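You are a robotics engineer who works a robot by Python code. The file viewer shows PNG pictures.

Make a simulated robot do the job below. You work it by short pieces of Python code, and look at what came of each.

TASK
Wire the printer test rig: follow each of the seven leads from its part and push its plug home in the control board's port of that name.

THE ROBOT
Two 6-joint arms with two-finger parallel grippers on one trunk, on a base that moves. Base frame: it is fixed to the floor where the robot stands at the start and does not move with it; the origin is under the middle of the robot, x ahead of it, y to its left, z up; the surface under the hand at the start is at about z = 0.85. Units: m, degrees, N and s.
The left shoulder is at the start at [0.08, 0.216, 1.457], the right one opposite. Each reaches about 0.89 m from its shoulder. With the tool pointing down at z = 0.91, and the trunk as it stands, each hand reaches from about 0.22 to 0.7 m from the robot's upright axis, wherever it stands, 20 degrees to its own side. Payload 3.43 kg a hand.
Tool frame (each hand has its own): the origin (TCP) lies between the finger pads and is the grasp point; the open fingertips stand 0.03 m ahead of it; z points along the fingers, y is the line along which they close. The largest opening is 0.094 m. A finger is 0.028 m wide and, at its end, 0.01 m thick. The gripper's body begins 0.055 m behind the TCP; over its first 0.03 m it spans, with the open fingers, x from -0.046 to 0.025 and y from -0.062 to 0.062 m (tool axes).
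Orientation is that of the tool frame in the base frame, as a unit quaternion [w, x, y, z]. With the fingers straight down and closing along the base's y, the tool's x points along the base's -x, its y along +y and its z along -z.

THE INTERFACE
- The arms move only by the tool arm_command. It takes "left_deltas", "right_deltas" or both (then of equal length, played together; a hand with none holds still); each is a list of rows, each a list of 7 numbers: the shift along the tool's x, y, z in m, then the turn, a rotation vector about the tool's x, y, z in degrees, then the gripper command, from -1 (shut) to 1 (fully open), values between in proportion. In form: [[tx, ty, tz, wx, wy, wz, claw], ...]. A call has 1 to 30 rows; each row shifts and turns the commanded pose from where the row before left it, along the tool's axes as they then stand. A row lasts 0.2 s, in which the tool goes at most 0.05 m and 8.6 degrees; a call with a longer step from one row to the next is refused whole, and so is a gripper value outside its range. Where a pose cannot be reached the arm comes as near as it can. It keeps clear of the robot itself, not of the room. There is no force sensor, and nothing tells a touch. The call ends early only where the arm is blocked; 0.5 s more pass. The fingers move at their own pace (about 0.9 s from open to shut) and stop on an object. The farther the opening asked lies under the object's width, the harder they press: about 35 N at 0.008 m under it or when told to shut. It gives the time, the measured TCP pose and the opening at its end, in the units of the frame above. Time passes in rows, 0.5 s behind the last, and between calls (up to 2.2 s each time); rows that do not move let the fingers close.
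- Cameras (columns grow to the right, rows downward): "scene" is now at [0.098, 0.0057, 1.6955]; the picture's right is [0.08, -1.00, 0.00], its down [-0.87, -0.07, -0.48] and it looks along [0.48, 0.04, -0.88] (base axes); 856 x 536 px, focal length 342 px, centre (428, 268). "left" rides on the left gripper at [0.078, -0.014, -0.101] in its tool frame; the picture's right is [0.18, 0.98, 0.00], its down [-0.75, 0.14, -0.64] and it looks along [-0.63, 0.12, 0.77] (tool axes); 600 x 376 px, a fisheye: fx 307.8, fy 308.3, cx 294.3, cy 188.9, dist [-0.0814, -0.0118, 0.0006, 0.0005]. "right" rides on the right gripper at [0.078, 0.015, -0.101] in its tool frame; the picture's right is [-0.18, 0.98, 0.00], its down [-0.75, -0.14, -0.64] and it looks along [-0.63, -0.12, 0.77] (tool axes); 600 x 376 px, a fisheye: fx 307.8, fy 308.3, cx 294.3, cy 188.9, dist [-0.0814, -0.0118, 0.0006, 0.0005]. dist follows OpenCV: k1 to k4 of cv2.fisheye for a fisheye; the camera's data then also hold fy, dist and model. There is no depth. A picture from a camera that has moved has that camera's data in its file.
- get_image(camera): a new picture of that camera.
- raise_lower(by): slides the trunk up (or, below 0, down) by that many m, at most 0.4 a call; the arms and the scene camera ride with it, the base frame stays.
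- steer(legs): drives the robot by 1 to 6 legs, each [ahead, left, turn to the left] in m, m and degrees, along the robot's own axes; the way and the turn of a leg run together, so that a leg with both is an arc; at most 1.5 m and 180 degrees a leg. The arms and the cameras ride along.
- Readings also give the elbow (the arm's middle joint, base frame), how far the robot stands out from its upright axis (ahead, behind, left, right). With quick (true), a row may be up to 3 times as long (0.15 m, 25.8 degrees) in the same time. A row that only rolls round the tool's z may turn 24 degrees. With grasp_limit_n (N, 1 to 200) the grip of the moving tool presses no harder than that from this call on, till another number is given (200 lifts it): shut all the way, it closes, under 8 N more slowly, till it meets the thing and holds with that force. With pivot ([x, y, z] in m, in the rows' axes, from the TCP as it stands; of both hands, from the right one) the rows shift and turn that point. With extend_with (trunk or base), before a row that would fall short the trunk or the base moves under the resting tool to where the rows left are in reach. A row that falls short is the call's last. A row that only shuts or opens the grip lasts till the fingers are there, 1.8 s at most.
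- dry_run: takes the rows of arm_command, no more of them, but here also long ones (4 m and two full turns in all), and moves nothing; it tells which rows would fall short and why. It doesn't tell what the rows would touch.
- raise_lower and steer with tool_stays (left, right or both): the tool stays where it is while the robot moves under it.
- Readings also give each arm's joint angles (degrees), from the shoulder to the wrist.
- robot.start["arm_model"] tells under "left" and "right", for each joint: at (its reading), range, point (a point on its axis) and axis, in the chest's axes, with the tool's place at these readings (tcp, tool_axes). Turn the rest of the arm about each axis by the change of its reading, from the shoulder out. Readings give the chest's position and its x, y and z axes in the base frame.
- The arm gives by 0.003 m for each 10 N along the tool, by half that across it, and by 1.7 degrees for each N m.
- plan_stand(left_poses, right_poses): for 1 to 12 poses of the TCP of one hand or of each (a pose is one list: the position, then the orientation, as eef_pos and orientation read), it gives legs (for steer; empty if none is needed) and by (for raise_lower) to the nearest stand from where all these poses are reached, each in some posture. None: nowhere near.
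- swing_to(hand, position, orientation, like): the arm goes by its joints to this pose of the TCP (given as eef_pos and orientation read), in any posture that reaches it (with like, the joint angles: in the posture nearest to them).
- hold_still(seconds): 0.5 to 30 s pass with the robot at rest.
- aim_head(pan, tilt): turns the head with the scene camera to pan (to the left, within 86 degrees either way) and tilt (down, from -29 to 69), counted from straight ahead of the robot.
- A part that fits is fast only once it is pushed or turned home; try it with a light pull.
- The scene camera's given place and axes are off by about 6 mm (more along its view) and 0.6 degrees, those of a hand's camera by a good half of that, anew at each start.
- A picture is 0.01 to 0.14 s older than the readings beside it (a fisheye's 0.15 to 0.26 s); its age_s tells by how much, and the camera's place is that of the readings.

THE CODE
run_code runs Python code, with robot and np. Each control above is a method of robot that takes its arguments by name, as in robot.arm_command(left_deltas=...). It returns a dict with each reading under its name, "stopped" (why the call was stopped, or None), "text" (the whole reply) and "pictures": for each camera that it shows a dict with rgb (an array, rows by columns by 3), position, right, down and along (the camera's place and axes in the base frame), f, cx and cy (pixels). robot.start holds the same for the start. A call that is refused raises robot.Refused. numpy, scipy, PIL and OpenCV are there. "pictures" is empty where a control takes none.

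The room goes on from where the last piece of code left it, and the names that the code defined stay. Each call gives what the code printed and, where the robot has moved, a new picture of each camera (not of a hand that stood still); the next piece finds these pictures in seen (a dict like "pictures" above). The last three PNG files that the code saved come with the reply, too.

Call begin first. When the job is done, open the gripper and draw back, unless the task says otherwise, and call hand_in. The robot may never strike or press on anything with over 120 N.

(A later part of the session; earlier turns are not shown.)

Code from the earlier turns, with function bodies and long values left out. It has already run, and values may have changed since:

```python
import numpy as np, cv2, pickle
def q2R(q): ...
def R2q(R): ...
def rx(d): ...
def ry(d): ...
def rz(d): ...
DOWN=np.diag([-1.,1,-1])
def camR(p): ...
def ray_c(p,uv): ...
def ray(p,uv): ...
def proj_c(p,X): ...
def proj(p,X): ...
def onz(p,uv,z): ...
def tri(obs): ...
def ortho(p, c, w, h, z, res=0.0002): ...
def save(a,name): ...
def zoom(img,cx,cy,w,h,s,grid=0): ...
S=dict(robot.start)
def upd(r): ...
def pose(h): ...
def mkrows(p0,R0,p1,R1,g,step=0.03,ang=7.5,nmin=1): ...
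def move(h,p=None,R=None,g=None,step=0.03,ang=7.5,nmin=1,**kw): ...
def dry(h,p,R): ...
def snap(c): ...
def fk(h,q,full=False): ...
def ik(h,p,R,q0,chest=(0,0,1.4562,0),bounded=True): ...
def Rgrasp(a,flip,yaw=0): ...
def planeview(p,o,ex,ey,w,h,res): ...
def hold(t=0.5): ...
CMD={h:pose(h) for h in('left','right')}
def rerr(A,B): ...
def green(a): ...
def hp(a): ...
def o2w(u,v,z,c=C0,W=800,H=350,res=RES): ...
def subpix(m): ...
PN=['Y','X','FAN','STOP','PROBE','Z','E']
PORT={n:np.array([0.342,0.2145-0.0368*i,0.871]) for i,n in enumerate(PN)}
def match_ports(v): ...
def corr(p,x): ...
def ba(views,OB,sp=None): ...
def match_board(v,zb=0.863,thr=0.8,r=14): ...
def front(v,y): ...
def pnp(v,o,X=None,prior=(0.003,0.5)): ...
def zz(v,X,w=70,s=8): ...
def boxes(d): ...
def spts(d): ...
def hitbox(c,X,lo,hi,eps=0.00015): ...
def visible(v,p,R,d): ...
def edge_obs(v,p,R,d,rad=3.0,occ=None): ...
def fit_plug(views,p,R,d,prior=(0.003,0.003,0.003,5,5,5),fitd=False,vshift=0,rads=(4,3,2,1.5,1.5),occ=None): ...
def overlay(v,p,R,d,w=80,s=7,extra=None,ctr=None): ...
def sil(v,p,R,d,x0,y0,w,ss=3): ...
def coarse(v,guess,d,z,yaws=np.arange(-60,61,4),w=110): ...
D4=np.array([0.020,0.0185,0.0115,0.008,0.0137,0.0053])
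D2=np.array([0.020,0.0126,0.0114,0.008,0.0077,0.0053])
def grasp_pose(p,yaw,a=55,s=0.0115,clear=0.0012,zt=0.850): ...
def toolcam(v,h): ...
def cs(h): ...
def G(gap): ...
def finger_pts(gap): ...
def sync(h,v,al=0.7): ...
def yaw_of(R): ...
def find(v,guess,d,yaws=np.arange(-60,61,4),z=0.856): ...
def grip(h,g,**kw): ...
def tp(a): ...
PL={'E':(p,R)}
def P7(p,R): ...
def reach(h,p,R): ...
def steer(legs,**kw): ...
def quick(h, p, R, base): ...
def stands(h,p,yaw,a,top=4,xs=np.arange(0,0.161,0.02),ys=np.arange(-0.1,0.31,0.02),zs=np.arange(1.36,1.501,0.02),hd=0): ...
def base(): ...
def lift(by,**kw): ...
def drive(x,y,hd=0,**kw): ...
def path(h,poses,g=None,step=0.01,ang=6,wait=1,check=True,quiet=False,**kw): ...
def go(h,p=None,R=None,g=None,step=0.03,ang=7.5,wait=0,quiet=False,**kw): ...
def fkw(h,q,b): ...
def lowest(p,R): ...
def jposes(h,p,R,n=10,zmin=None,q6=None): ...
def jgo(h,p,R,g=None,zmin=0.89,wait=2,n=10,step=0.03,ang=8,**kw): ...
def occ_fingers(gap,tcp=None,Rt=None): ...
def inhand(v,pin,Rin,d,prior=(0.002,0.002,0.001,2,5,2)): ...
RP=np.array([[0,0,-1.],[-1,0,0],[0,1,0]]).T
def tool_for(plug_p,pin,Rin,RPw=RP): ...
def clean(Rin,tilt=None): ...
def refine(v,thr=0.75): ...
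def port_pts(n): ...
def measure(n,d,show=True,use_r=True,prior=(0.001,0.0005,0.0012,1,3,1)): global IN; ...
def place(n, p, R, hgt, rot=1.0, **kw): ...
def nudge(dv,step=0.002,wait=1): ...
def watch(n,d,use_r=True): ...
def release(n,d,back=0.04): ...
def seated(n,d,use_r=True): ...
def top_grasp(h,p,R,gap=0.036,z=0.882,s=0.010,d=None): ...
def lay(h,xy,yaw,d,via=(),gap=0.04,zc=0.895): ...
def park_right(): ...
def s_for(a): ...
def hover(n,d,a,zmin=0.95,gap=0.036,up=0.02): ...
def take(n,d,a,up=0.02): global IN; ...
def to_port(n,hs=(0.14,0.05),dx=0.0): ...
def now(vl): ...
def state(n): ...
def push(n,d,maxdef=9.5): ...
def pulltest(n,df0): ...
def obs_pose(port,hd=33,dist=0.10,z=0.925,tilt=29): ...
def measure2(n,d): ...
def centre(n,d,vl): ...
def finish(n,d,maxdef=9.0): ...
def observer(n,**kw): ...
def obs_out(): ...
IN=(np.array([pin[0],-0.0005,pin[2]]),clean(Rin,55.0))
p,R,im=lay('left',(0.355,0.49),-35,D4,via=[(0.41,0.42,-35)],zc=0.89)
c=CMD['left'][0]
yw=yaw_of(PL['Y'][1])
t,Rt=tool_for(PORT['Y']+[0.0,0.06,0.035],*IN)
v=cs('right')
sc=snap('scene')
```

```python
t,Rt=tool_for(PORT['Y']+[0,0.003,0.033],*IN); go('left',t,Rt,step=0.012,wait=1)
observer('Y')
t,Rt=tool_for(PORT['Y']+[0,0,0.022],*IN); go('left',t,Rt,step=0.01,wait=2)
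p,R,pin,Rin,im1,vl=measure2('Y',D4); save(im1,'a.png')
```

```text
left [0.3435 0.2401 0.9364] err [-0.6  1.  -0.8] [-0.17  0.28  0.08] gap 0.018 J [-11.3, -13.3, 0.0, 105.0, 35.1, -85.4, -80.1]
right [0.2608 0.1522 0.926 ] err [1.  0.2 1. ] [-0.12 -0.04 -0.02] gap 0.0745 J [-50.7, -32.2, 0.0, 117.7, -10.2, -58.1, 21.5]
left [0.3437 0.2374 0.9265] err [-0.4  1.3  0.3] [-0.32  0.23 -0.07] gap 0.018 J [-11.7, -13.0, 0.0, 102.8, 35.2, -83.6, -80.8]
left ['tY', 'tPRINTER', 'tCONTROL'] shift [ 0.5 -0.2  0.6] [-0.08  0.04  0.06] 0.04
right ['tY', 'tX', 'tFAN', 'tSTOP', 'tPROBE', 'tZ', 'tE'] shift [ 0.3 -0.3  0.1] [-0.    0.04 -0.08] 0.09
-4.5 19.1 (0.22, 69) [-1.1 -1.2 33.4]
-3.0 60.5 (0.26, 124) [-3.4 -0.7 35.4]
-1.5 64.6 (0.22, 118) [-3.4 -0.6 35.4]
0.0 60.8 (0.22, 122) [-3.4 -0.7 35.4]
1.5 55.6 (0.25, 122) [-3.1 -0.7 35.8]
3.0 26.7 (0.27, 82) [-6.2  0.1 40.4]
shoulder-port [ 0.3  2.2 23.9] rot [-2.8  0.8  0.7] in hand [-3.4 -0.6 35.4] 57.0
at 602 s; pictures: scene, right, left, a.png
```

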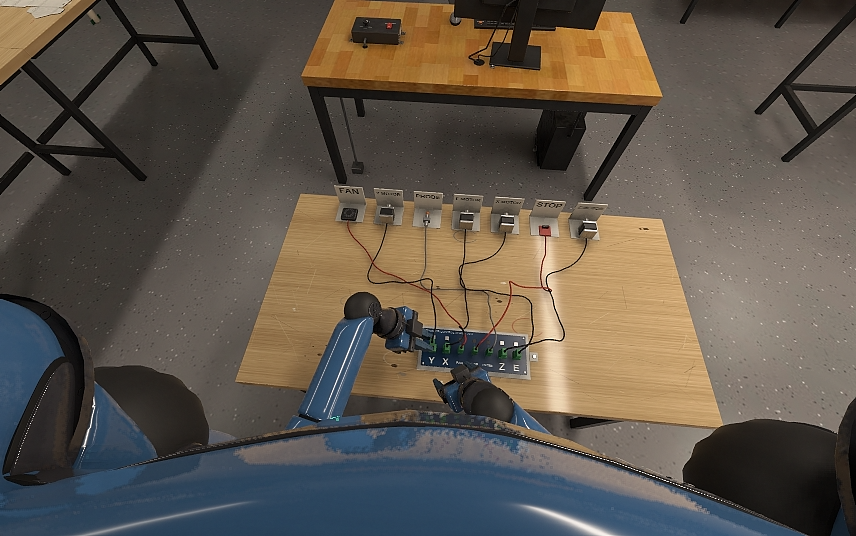

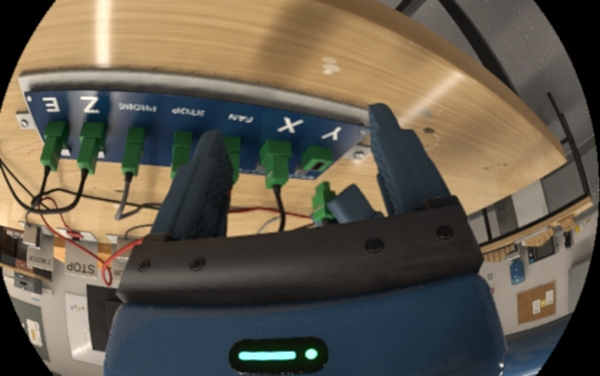

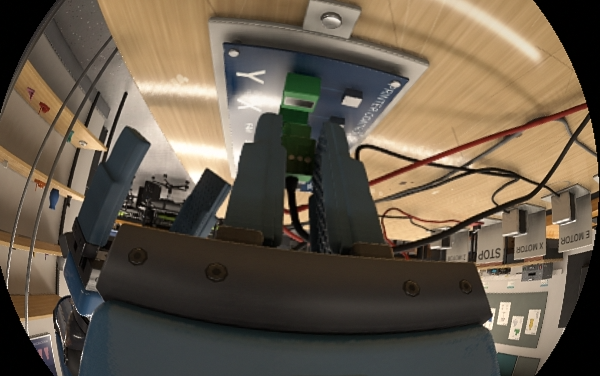

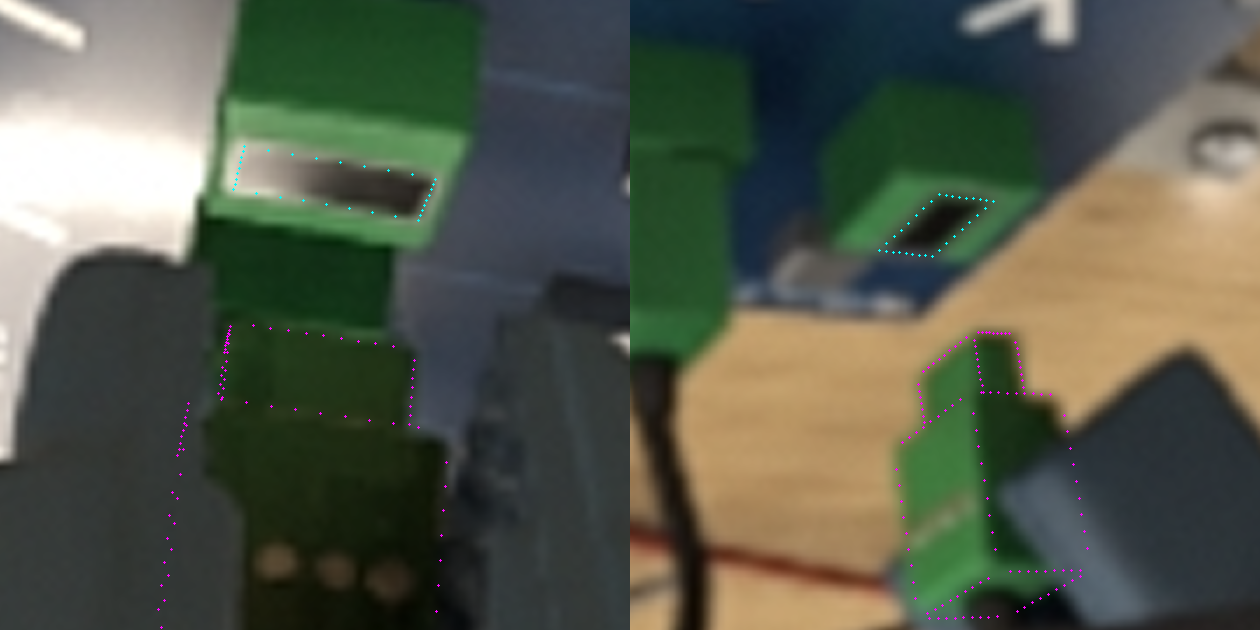

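```python
IN=(np.array([pin[0]+0.0001,-0.0005,pin[2]+0.0001]),clean(Rin,55.8))
save(centre('Y',D4,vl),'c.png')
e,df,vl=state('Y')
if np.abs(e[:2]).max()<0.8: finish('Y',D4,9.0)
```

```text
left [0.3425 0.2353 0.9148] err [-1.   2.1  0.2] [ 0.1  -0.24 -0.13] gap 0.018 J [-13.6, -13.0, 0.0, 101.2, 33.2, -81.1, -80.3]
shoulder-port [-0.1  0.8 10.7]
shoulder-port [ 0.3 -0.9 10.9]
shoulder-port [ 0.4  0.  11. ]
left ['tY', 'tPRINTER'] shift [-0.3 -0.5  0.4] [-0.05 -0.04 -0.01] 0.03
right ['tY', 'tX', 'tFAN', 'tSTOP', 'tPROBE', 'tZ', 'tE'] shift [ 0.4 -0.2  0.1] [-0.01  0.06 -0.07] 0.09
shoulder-port [ 0.2 -0.1 10.6] tip-port [ 0.3 -0.   2.6] rot [ 0.7 -0.5 -0. ] (0.16, 112) in hand [-3.2 -0.7 35.8] 55.5 tcp-cmd [1.1 0.7 0.4]
start [ 0.4  0.  11. ]
shoulder [-0.5 -0.   7.6] give [-0.9  0.   1. ]
shoulder [-0.7  1.   6.6] give [-1.1  1.1  3. ]
shoulder [-0.5  1.   5.3] give [-0.8  1.1  4.6]
shoulder [-0.   0.2  2.3] give [-0.2  0.4  4.6]
shoulder [-0.3  1.1  0.6] give [-0.6  1.3  5.9]
shoulder [-0.3  1.1  0.5] give [-0.6  1.5  8.7]
shoulder [-0.3  0.9  0.3] give [-0.6  1.3  8.8]
left ['tPRINTER'] shift [-0.7 -0.3  0.1] [-0.01 -0.07 -0.01] 0.04
right ['tY', 'tX', 'tFAN', 'tSTOP', 'tPROBE', 'tZ', 'tE'] shift [ 0.7 -0.2  0.6] [-0.06  0.08 -0.11] 0.11
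>> shoulder-port [-0.3  0.9  0.3] tcp-cmd [0.4 2.  9.1] [-0.9 -0.3 -0.2] gap 0.018
eased [-0.3  0.9  0.6] [-0.6  0.8  0.7]
NOT HOME
at 610 s; pictures: scene, left, c.png, a.png
```

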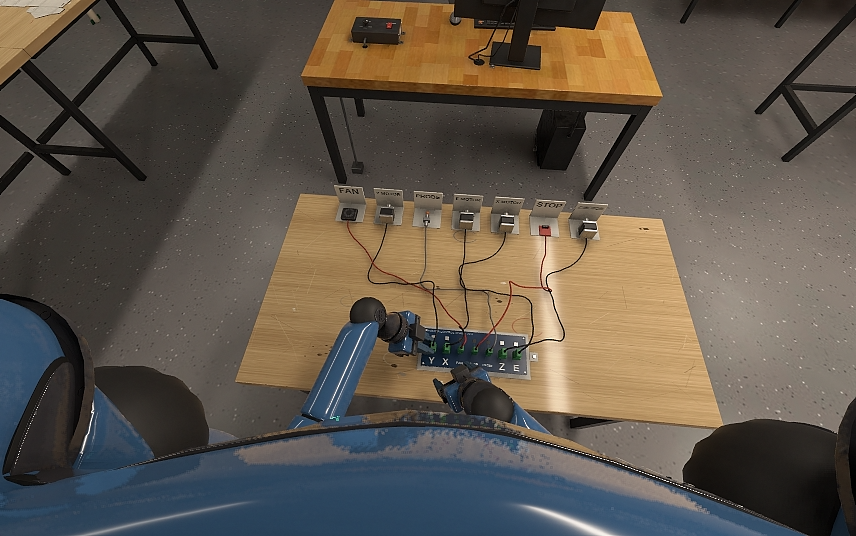

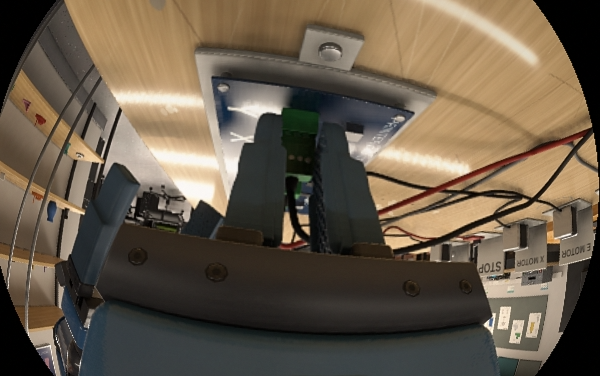

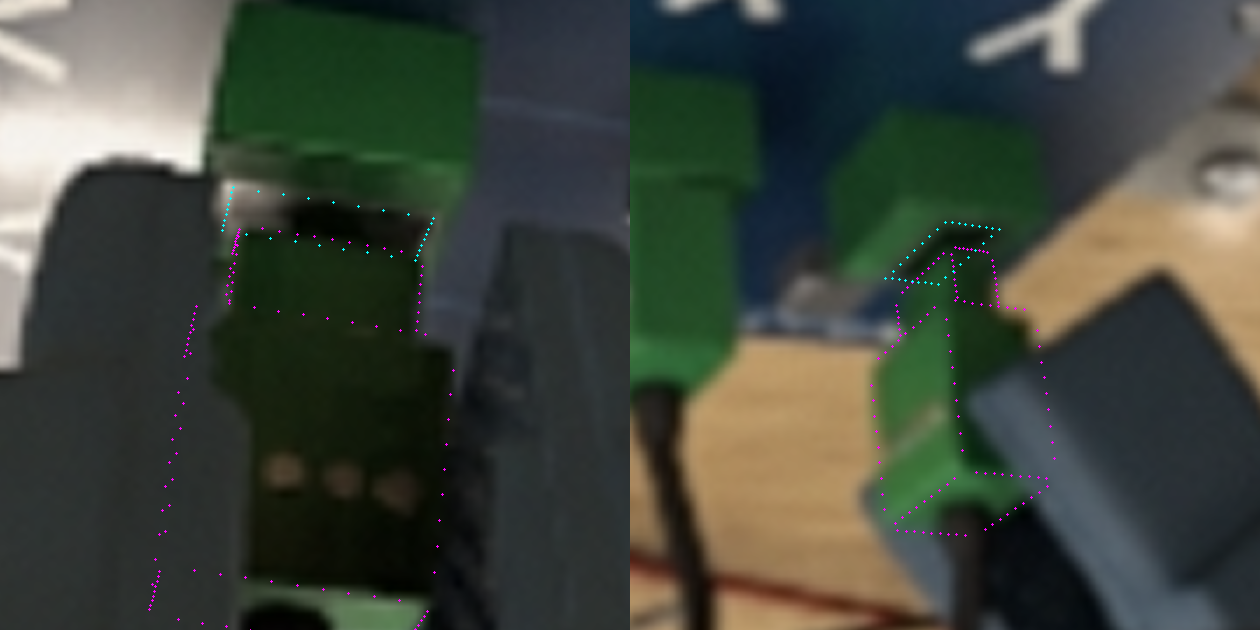

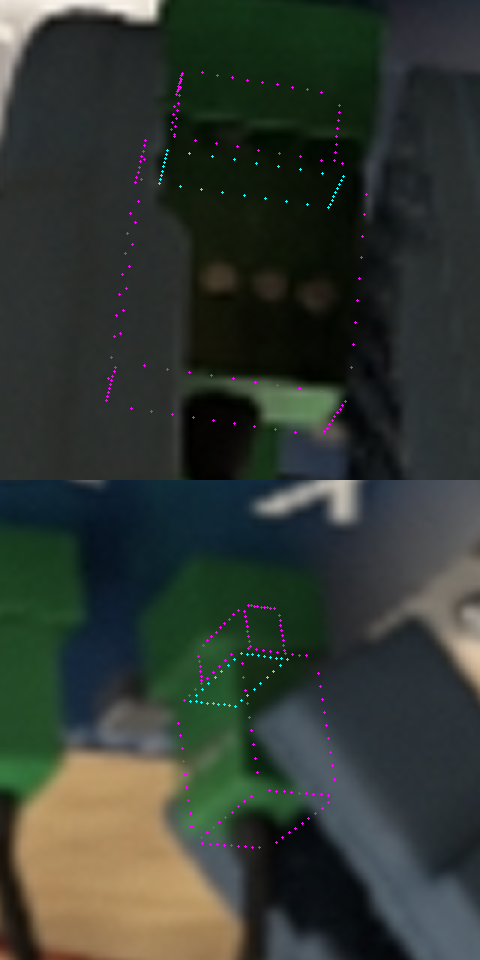

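```python
e,df,vl=state('Y'); df0=df-np.array([0,0,0.4])
m=pulltest('Y',df0)
release('Y',D4); save(seated('Y',D4),'b.png')
```

```text
pull: moved [-0.1  0.2  0.2] give [-0.1  0.1 -1.3]
gap 0.0327
left [0.3417 0.2657 0.9387] err [-1.5  0.1  2. ] [ 0.28  0.09 -0.14] gap 0.0327 J [-7.2, -14.2, 0.0, 106.5, 33.4, -88.1, -83.3]
left ['tY', 'tPRINTER'] shift [-0.  -0.2  0.3] [-0.04 -0.01 -0.01] 0.01
right ['tY', 'tX', 'tFAN', 'tSTOP', 'tPROBE', 'tZ', 'tE'] shift [ 0.1 -0.2 -0.5] [ 0.08  0.08 -0.11] 0.1
at 614 s; pictures: scene, left, b.png
```

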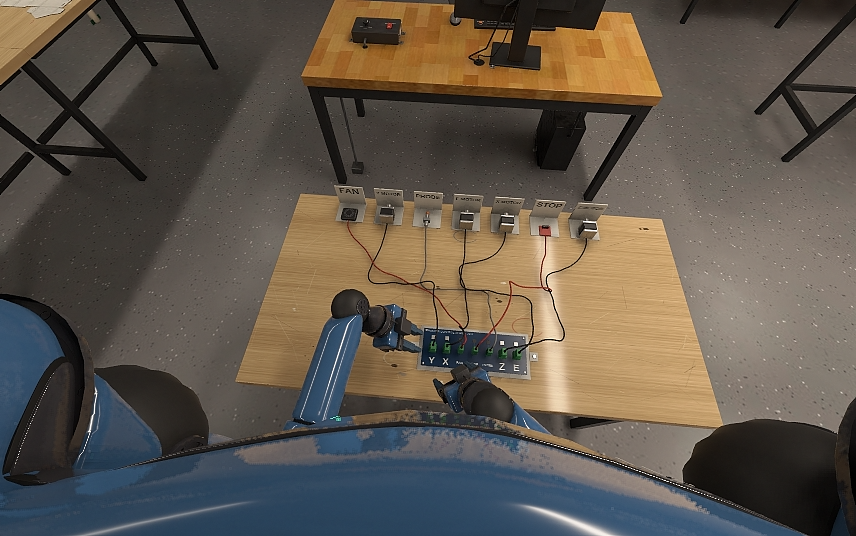

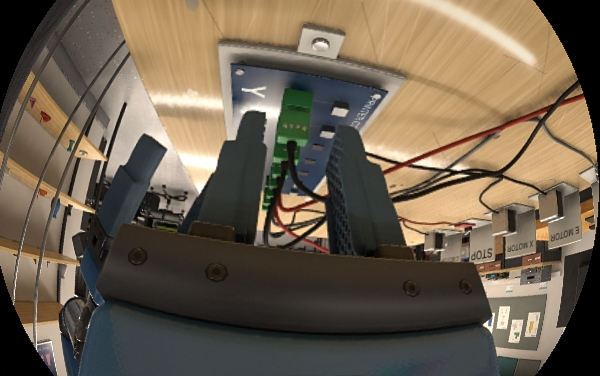

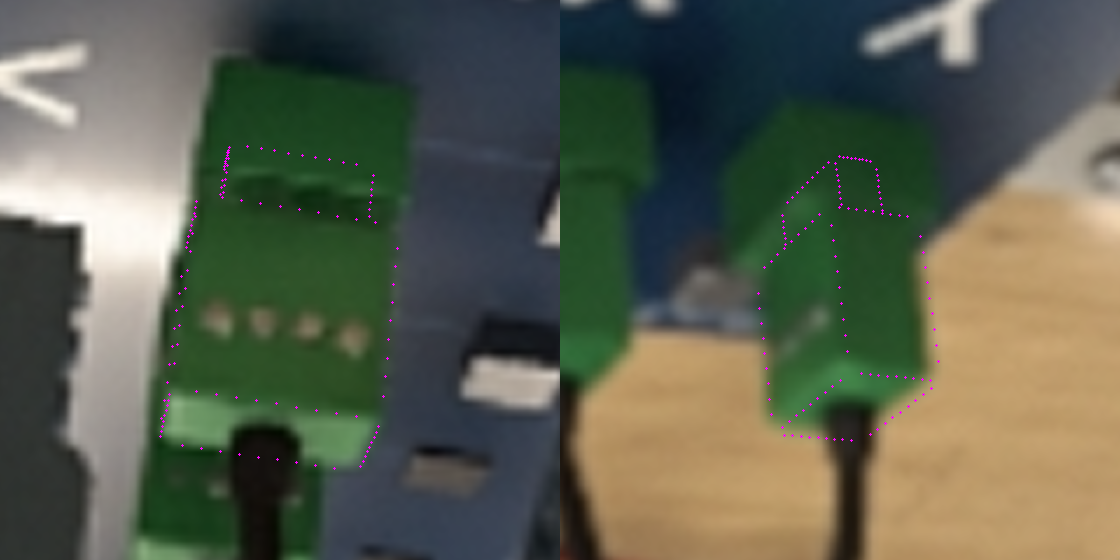

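```python
go('left',CMD['left'][0]+[-0.005,0.06,0.02],quiet=True)
obs_out()
jgo('left',[0.37,0.57,1.02],rz(0)@ry(-25)@DOWN,g=1,zmin=0.93)
go('right',[0.40,-0.13,1.06],quiet=True)
drive(-0.02,0.0)
Rv=ry(-28)@DOWN
path('left',[([0.30,0.30,1.0],Rv),([0.265,0.20,0.96],Rv),([0.262,0.17,0.93],Rv)],step=0.03,wait=2)
FV=[refine(cs('left'))]
go('left',[0.262,0.105,0.93],step=0.02,wait=2); FV.append(refine(cs('left')))
print(reach('left',[0.262,0.05,0.93],Rv))
def frontview(v,name=None):
    a=planeview(v,[0.3437-0.009,0.104,0.885],[0,-1,0],[0,0,-1],0.27,0.07,0.00017); return a
save(np.vstack([frontview(v) for v in FV]),'a.png')
```

```text
q1 [ 37. -14.   0. 124.  15. -90. -35.] lowest [0.93  0.932 0.936 0.942 0.948 0.955 0.962 0.97  0.978 0.987]
left [0.3706 0.5712 1.0209] err [0.6 1.2 0.9] [-0.14  0.18  0.09] gap 0.0939 J [37.7, -13.7, 0.0, 123.8, 15.2, -90.2, -35.3]
base [-0.0182, -0.0035, 0.6] [-0.0205, -0.0045, 1.4945] [0.436, 0.409, 0.434, 0.414] None
Traceback (most recent call last):
  File "code93", line 8, in <module>
    path('left',[([0.30,0.30,1.0],Rv),([0.265,0.20,0.96],Rv),([0.262,0.17,0.93],Rv)],step=0.03,wait=2)
    ~~~~^^^^^^^^^^^^^^^^^^^^^^^^^^^^^^^^^^^^^^^^^^^^^^^^^^^^^^^^^^^^^^^^^^^^^^^^^^^^^^^^^^^^^^^^^^^^^^
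  File "code26", line 13, in path
    raise RuntimeError('dry run: '+t)
RuntimeError: dry run: left hand would fall short: row 1, 2, 3, 4, 5, 6, 7, 8, 9, 10 (row 1: the arm would meet the robot's body; short by 0.013 m and 0.0 degrees; another posture of the arm reaches the last pose; with extend_with the robot looks for a place from which the rows are in reach)
at 626 s; pictures: scene, right, left
```

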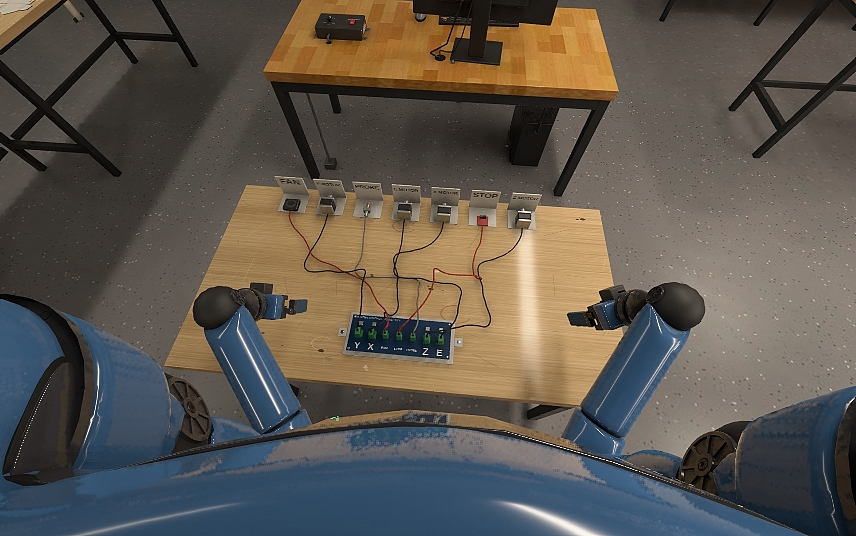

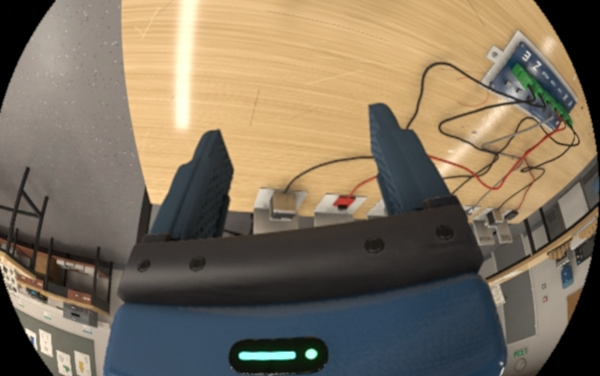

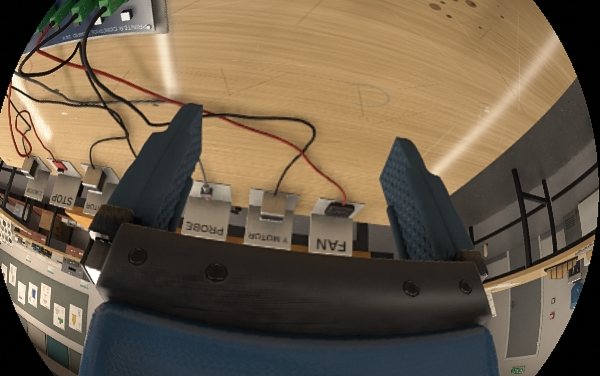

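```python
drive(-0.11,0.0)
Rv=ry(-28)@DOWN
path('left',[([0.265,0.30,0.99],Rv),([0.262,0.20,0.95],Rv),([0.262,0.175,0.93],Rv)],step=0.03,wait=2)
FV=[refine(cs('left'))]
for y in(0.115,0.04):
    go('left',[0.262,y,0.93],step=0.02,wait=2); FV.append(refine(cs('left')))
def frontview(v): return planeview(v,[0.3437-0.008,0.104,0.882],[0,-1,0],[0,0,-1],0.27,0.065,0.00017)
save(np.vstack([frontview(v) for v in FV]),'a.png')
for n in PN:
    d=D4 if n in('X','Y','Z','E') else D2
    p,R,_,_,q=fit_plug(FV,PORT[n],RP,d*[1,1,1,0.05,1,1],prior=(0.002,0.001,0.001,1,1,1),rads=(2,1.5,1.5),occ=lambda v,X:occ_fingers(0.094,v['tcp'],v['Rt'])(v,X)|(X[:,2]<0.879))
    print(n,'shoulder-port mm',((p-PORT[n])*1000).round(1),'z',round(p[2],4),q)
```

```text
base [-0.1094, 0.0041, 0.8] [-0.1155, 0.0026, 1.4923] [0.433, 0.35, 0.436, 0.412] None
["left hand out of reach, approached as far as the arm can: row 2 (row 2: the arm would meet the robot's body; short by 0.02 m and 1.0 degrees)"]
left [0.2628 0.3452 1.0072] err [  0.8 170.2  77.2] [0.31 1.87 0.19] gap 0.0939 J [31.2, -17.6, 0.0, 124.1, 13.2, -83.9, -30.4]
Traceback (most recent call last):
  File "code94", line 4, in <module>
    path('left',[([0.265,0.30,0.99],Rv),([0.262,0.20,0.95],Rv),([0.262,0.175,0.93],Rv)],step=0.03,wait=2)
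    ~~~~^^^^^^^^^^^^^^^^^^^^^^^^^^^^^^^^^^^^^^^^^^^^^^^^^^^^^^^^^^^^^^^^^^^^^^^^^^^^^^^^^^^^^^^^^^^^^^^^^
  File "code26", line 18, in path
    if not ok: raise RuntimeError('path not completed')
               ^^^^^^^^^^^^^^^^^^^^^^^^^^^^^^^^^^^^^^^^
RuntimeError: path not completed
at 629 s; pictures: scene, right, left
```

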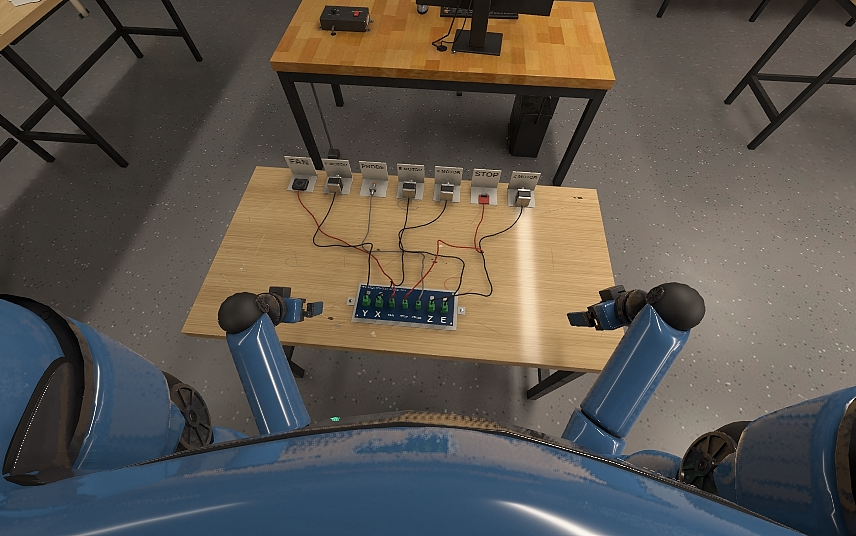

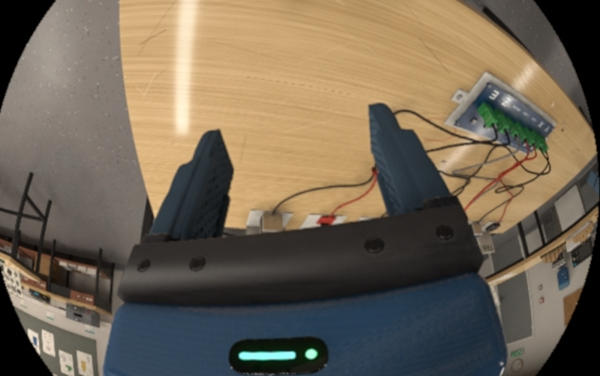

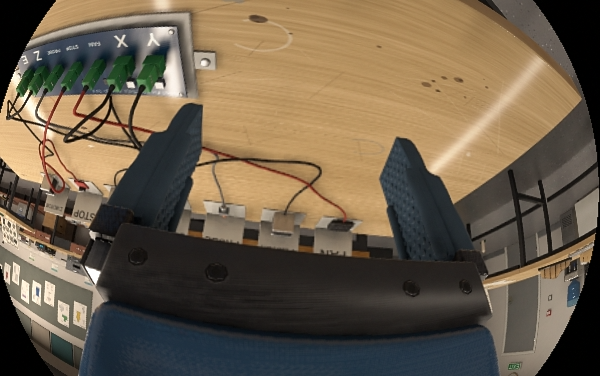

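```python
path('left',[([0.32,0.345,1.03],Rv),([0.31,0.20,1.04],Rv),([0.262,0.175,1.02],Rv),([0.262,0.175,0.93],Rv)],step=0.025,wait=2)
FV=[refine(cs('left'))]
for y in(0.115,0.04):
    go('left',[0.262,y,0.93],step=0.02,wait=2); FV.append(refine(cs('left')))
def frontview(v): return planeview(v,[0.3437-0.008,0.104,0.882],[0,-1,0],[0,0,-1],0.27,0.065,0.00017)
save(np.vstack([frontview(v) for v in FV]),'a.png')
for n in PN:
    d=D4 if n in('X','Y','Z','E') else D2
    p,R,_,_,q=fit_plug(FV,PORT[n],RP,d*[1,1,1,0.05,1,1],prior=(0.002,0.001,0.001,1,1,1),rads=(2,1.5,1.5),occ=lambda v,X:occ_fingers(0.094,v['tcp'],v['Rt'])(v,X)|(X[:,2]<0.879))
    print(n,'shoulder-port mm',((p-PORT[n])*1000).round(1),'z',round(p[2],4),q)
```

```text
left [0.2618 0.1752 0.9293] err [-0.2  0.2 -0.7] [-0.19 -0.13 -0.17] gap 0.0939 J [-12.4, -24.3, 0.0, 114.5, -6.0, -62.7, 13.1]
left ['tY', 'tX', 'tFAN', 'tPROBE', 'tZ'] shift [ 1.2 -1.   0.9] [-0.13 -0.03 -0.23] 0.1
left [0.2615 0.1136 0.9312] err [-0.5 -1.4  1.2] [-0.08 -0.13 -0.14] gap 0.0939 J [-27.9, -21.2, 0.0, 112.6, -13.5, -66.6, 29.9]
left ['tY', 'tX', 'tFAN', 'tSTOP', 'tPROBE', 'tZ', 'tE'] shift [0.6 0.3 0.6] [-0.1   0.12 -0.09] 0.09
left [0.2629 0.0392 0.9315] err [ 0.9 -0.8  1.5] [-0.08 -0.13 -0.14] gap 0.0939 J [-42.4, -14.1, 0.0, 107.2, -19.1, -72.2, 44.2]
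left ['tY', 'tX', 'tFAN', 'tSTOP', 'tPROBE', 'tZ', 'tE'] shift [ 1.1 -0.6 -0.1] [-0.05 -0.05 -0.1 ] 0.1
Y shoulder-port mm [ 0.1 -0.4 -1. ] z 0.8754 (0.33, 100)
X shoulder-port mm [ 0.4  0.  -0.9] z 0.8753 (0.23, 111)
FAN shoulder-port mm [ 0.5 -0.  -1.2] z 0.8753 (0.28, 102)
STOP shoulder-port mm [-0.2 -0.  -0.9] z 0.8754 (0.2, 92)
PROBE shoulder-port mm [ 0.5 -0.2 -1.2] z 0.8754 (0.25, 106)
Z shoulder-port mm [ 0.1 -0.4 -0.9] z 0.8759 (0.19, 106)
E shoulder-port mm [ 0.4 -0.4 -0.9] z 0.8761 (0.27, 137)
at 635 s; pictures: scene, left, a.png
```

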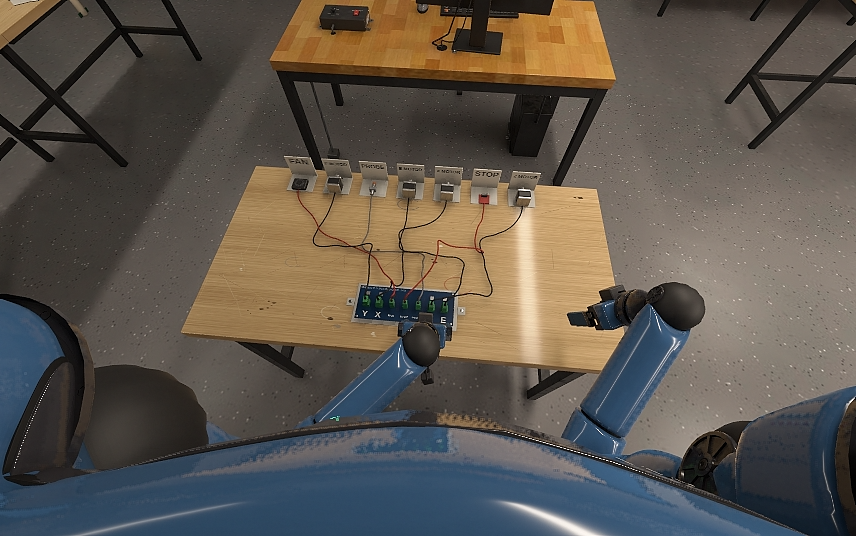

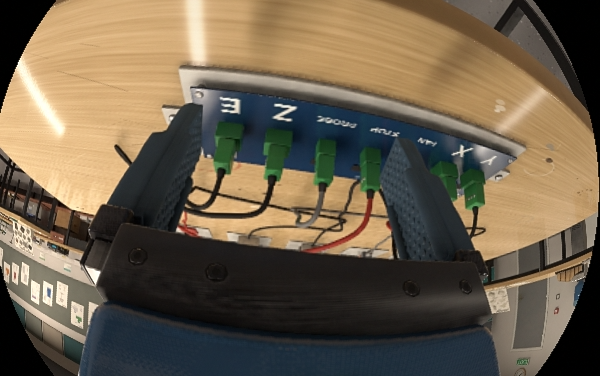

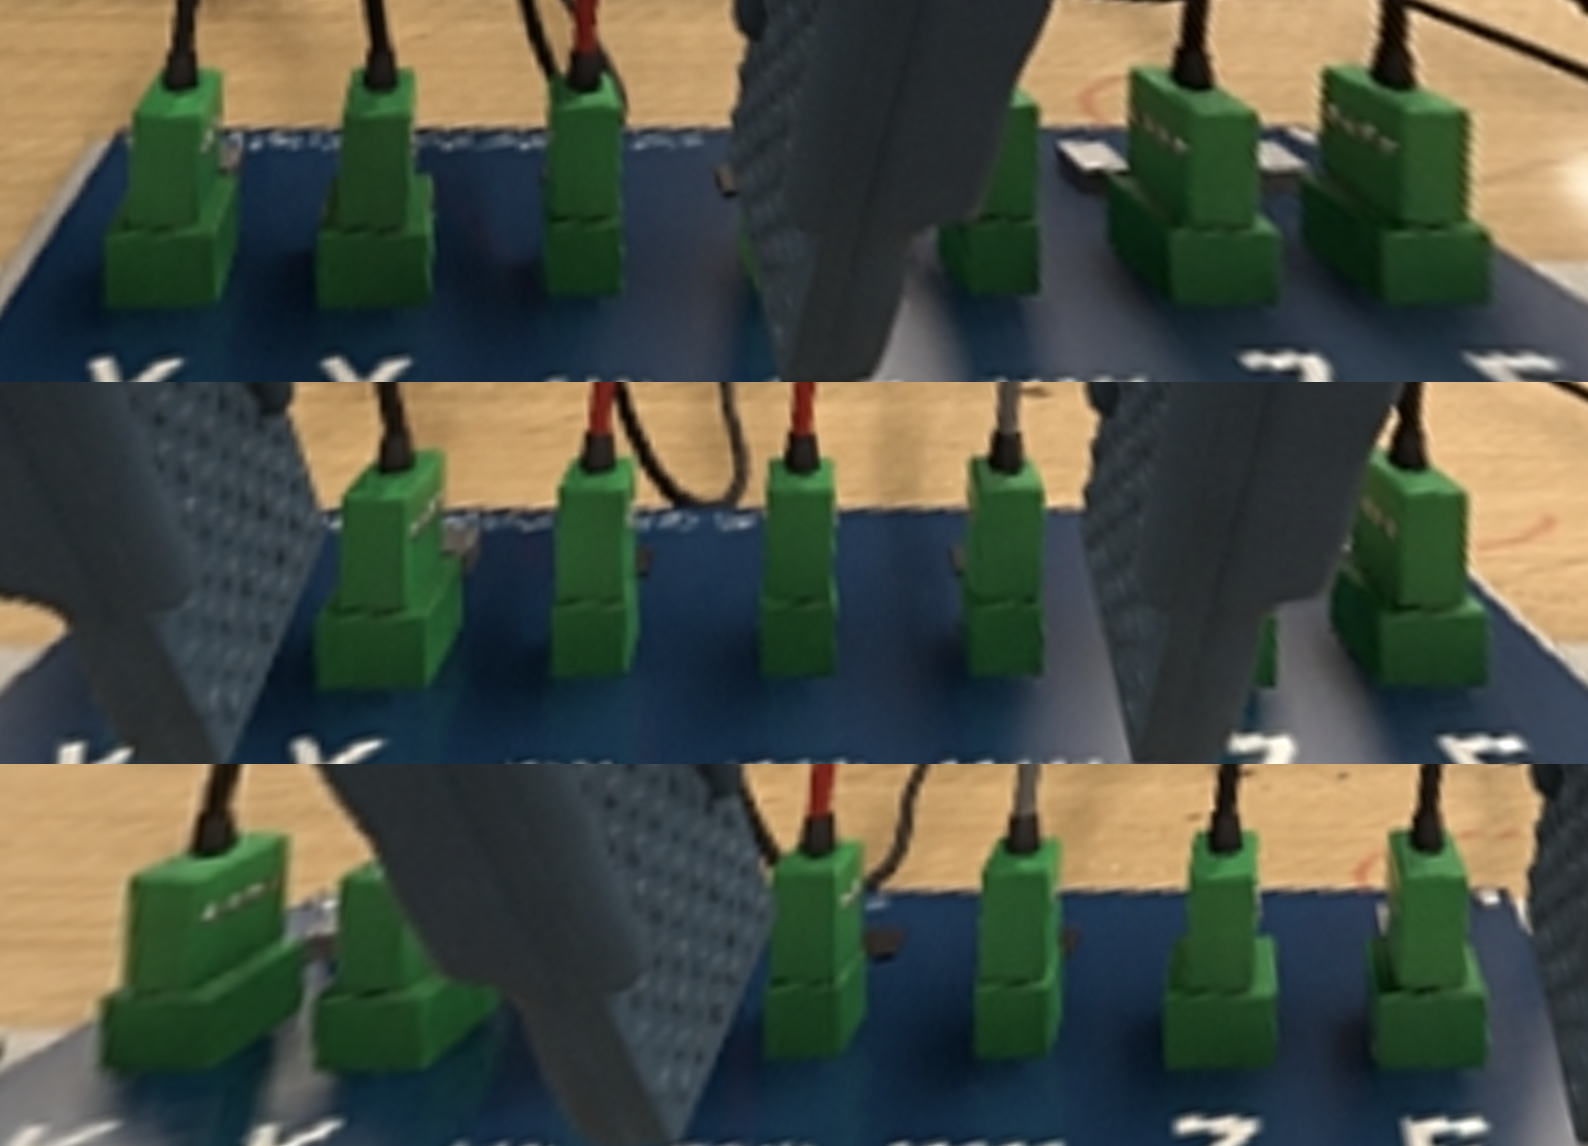

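```python
path('left',[([0.255,0.05,1.03],Rv),([0.31,0.20,1.05],Rv),([0.33,0.42,1.05],Rv)],g=1,step=0.03,wait=1)
grip('right',1)
hold(2)
sc=snap('scene'); save(ortho(sc,(0.55,0.12),0.95,0.6,0.852,0.0007),'a.png')
print(S['left_eef_pos'],S['left_finger_gap'],S['right_eef_pos'],S['right_finger_gap'])
```

```text
left [0.3303 0.4189 1.0481] err [ 0.3 -1.1 -1.9] [-0.28 -0.13 -0.31] gap 0.0939 J [36.7, -1.0, 0.0, 115.8, 16.9, -92.0, -33.4]
gap 0.0939
[0.3304, 0.4185, 1.0483] 0.0939 [0.2882, -0.3232, 1.0578] 0.0939
at 641 s; pictures: scene, right, left, a.png
```

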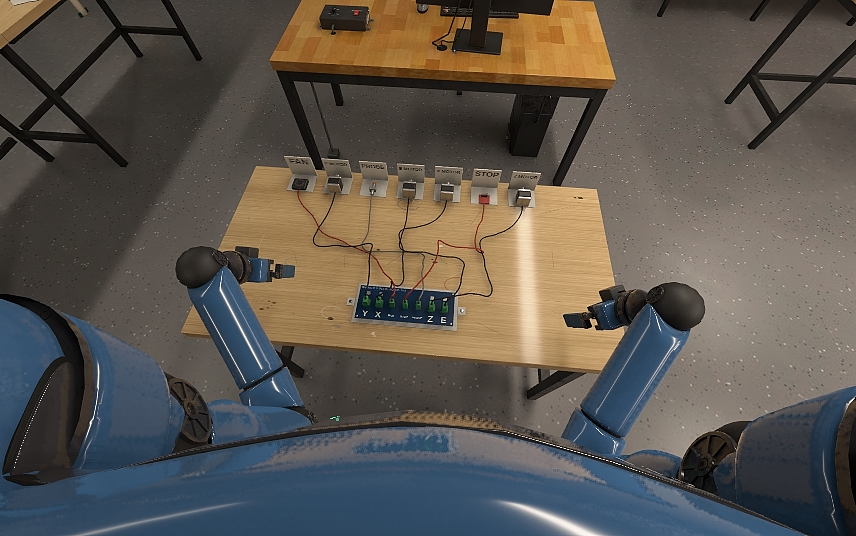

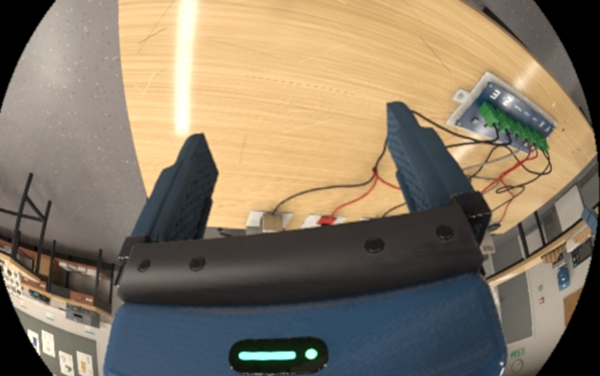

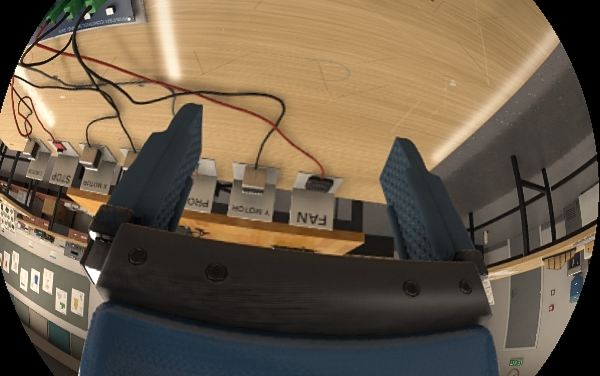

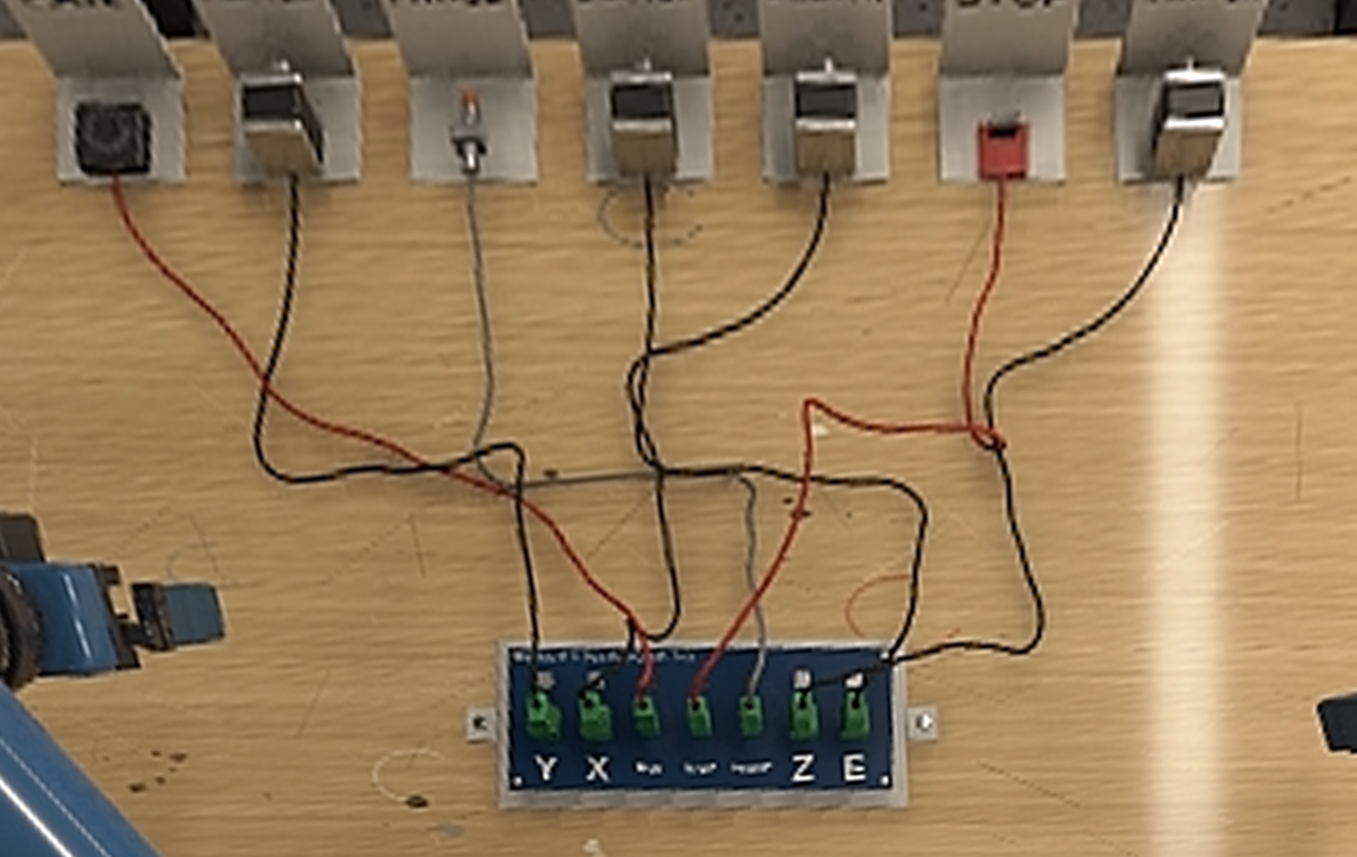

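Request:
hand_in()

```text
Handed in.
```

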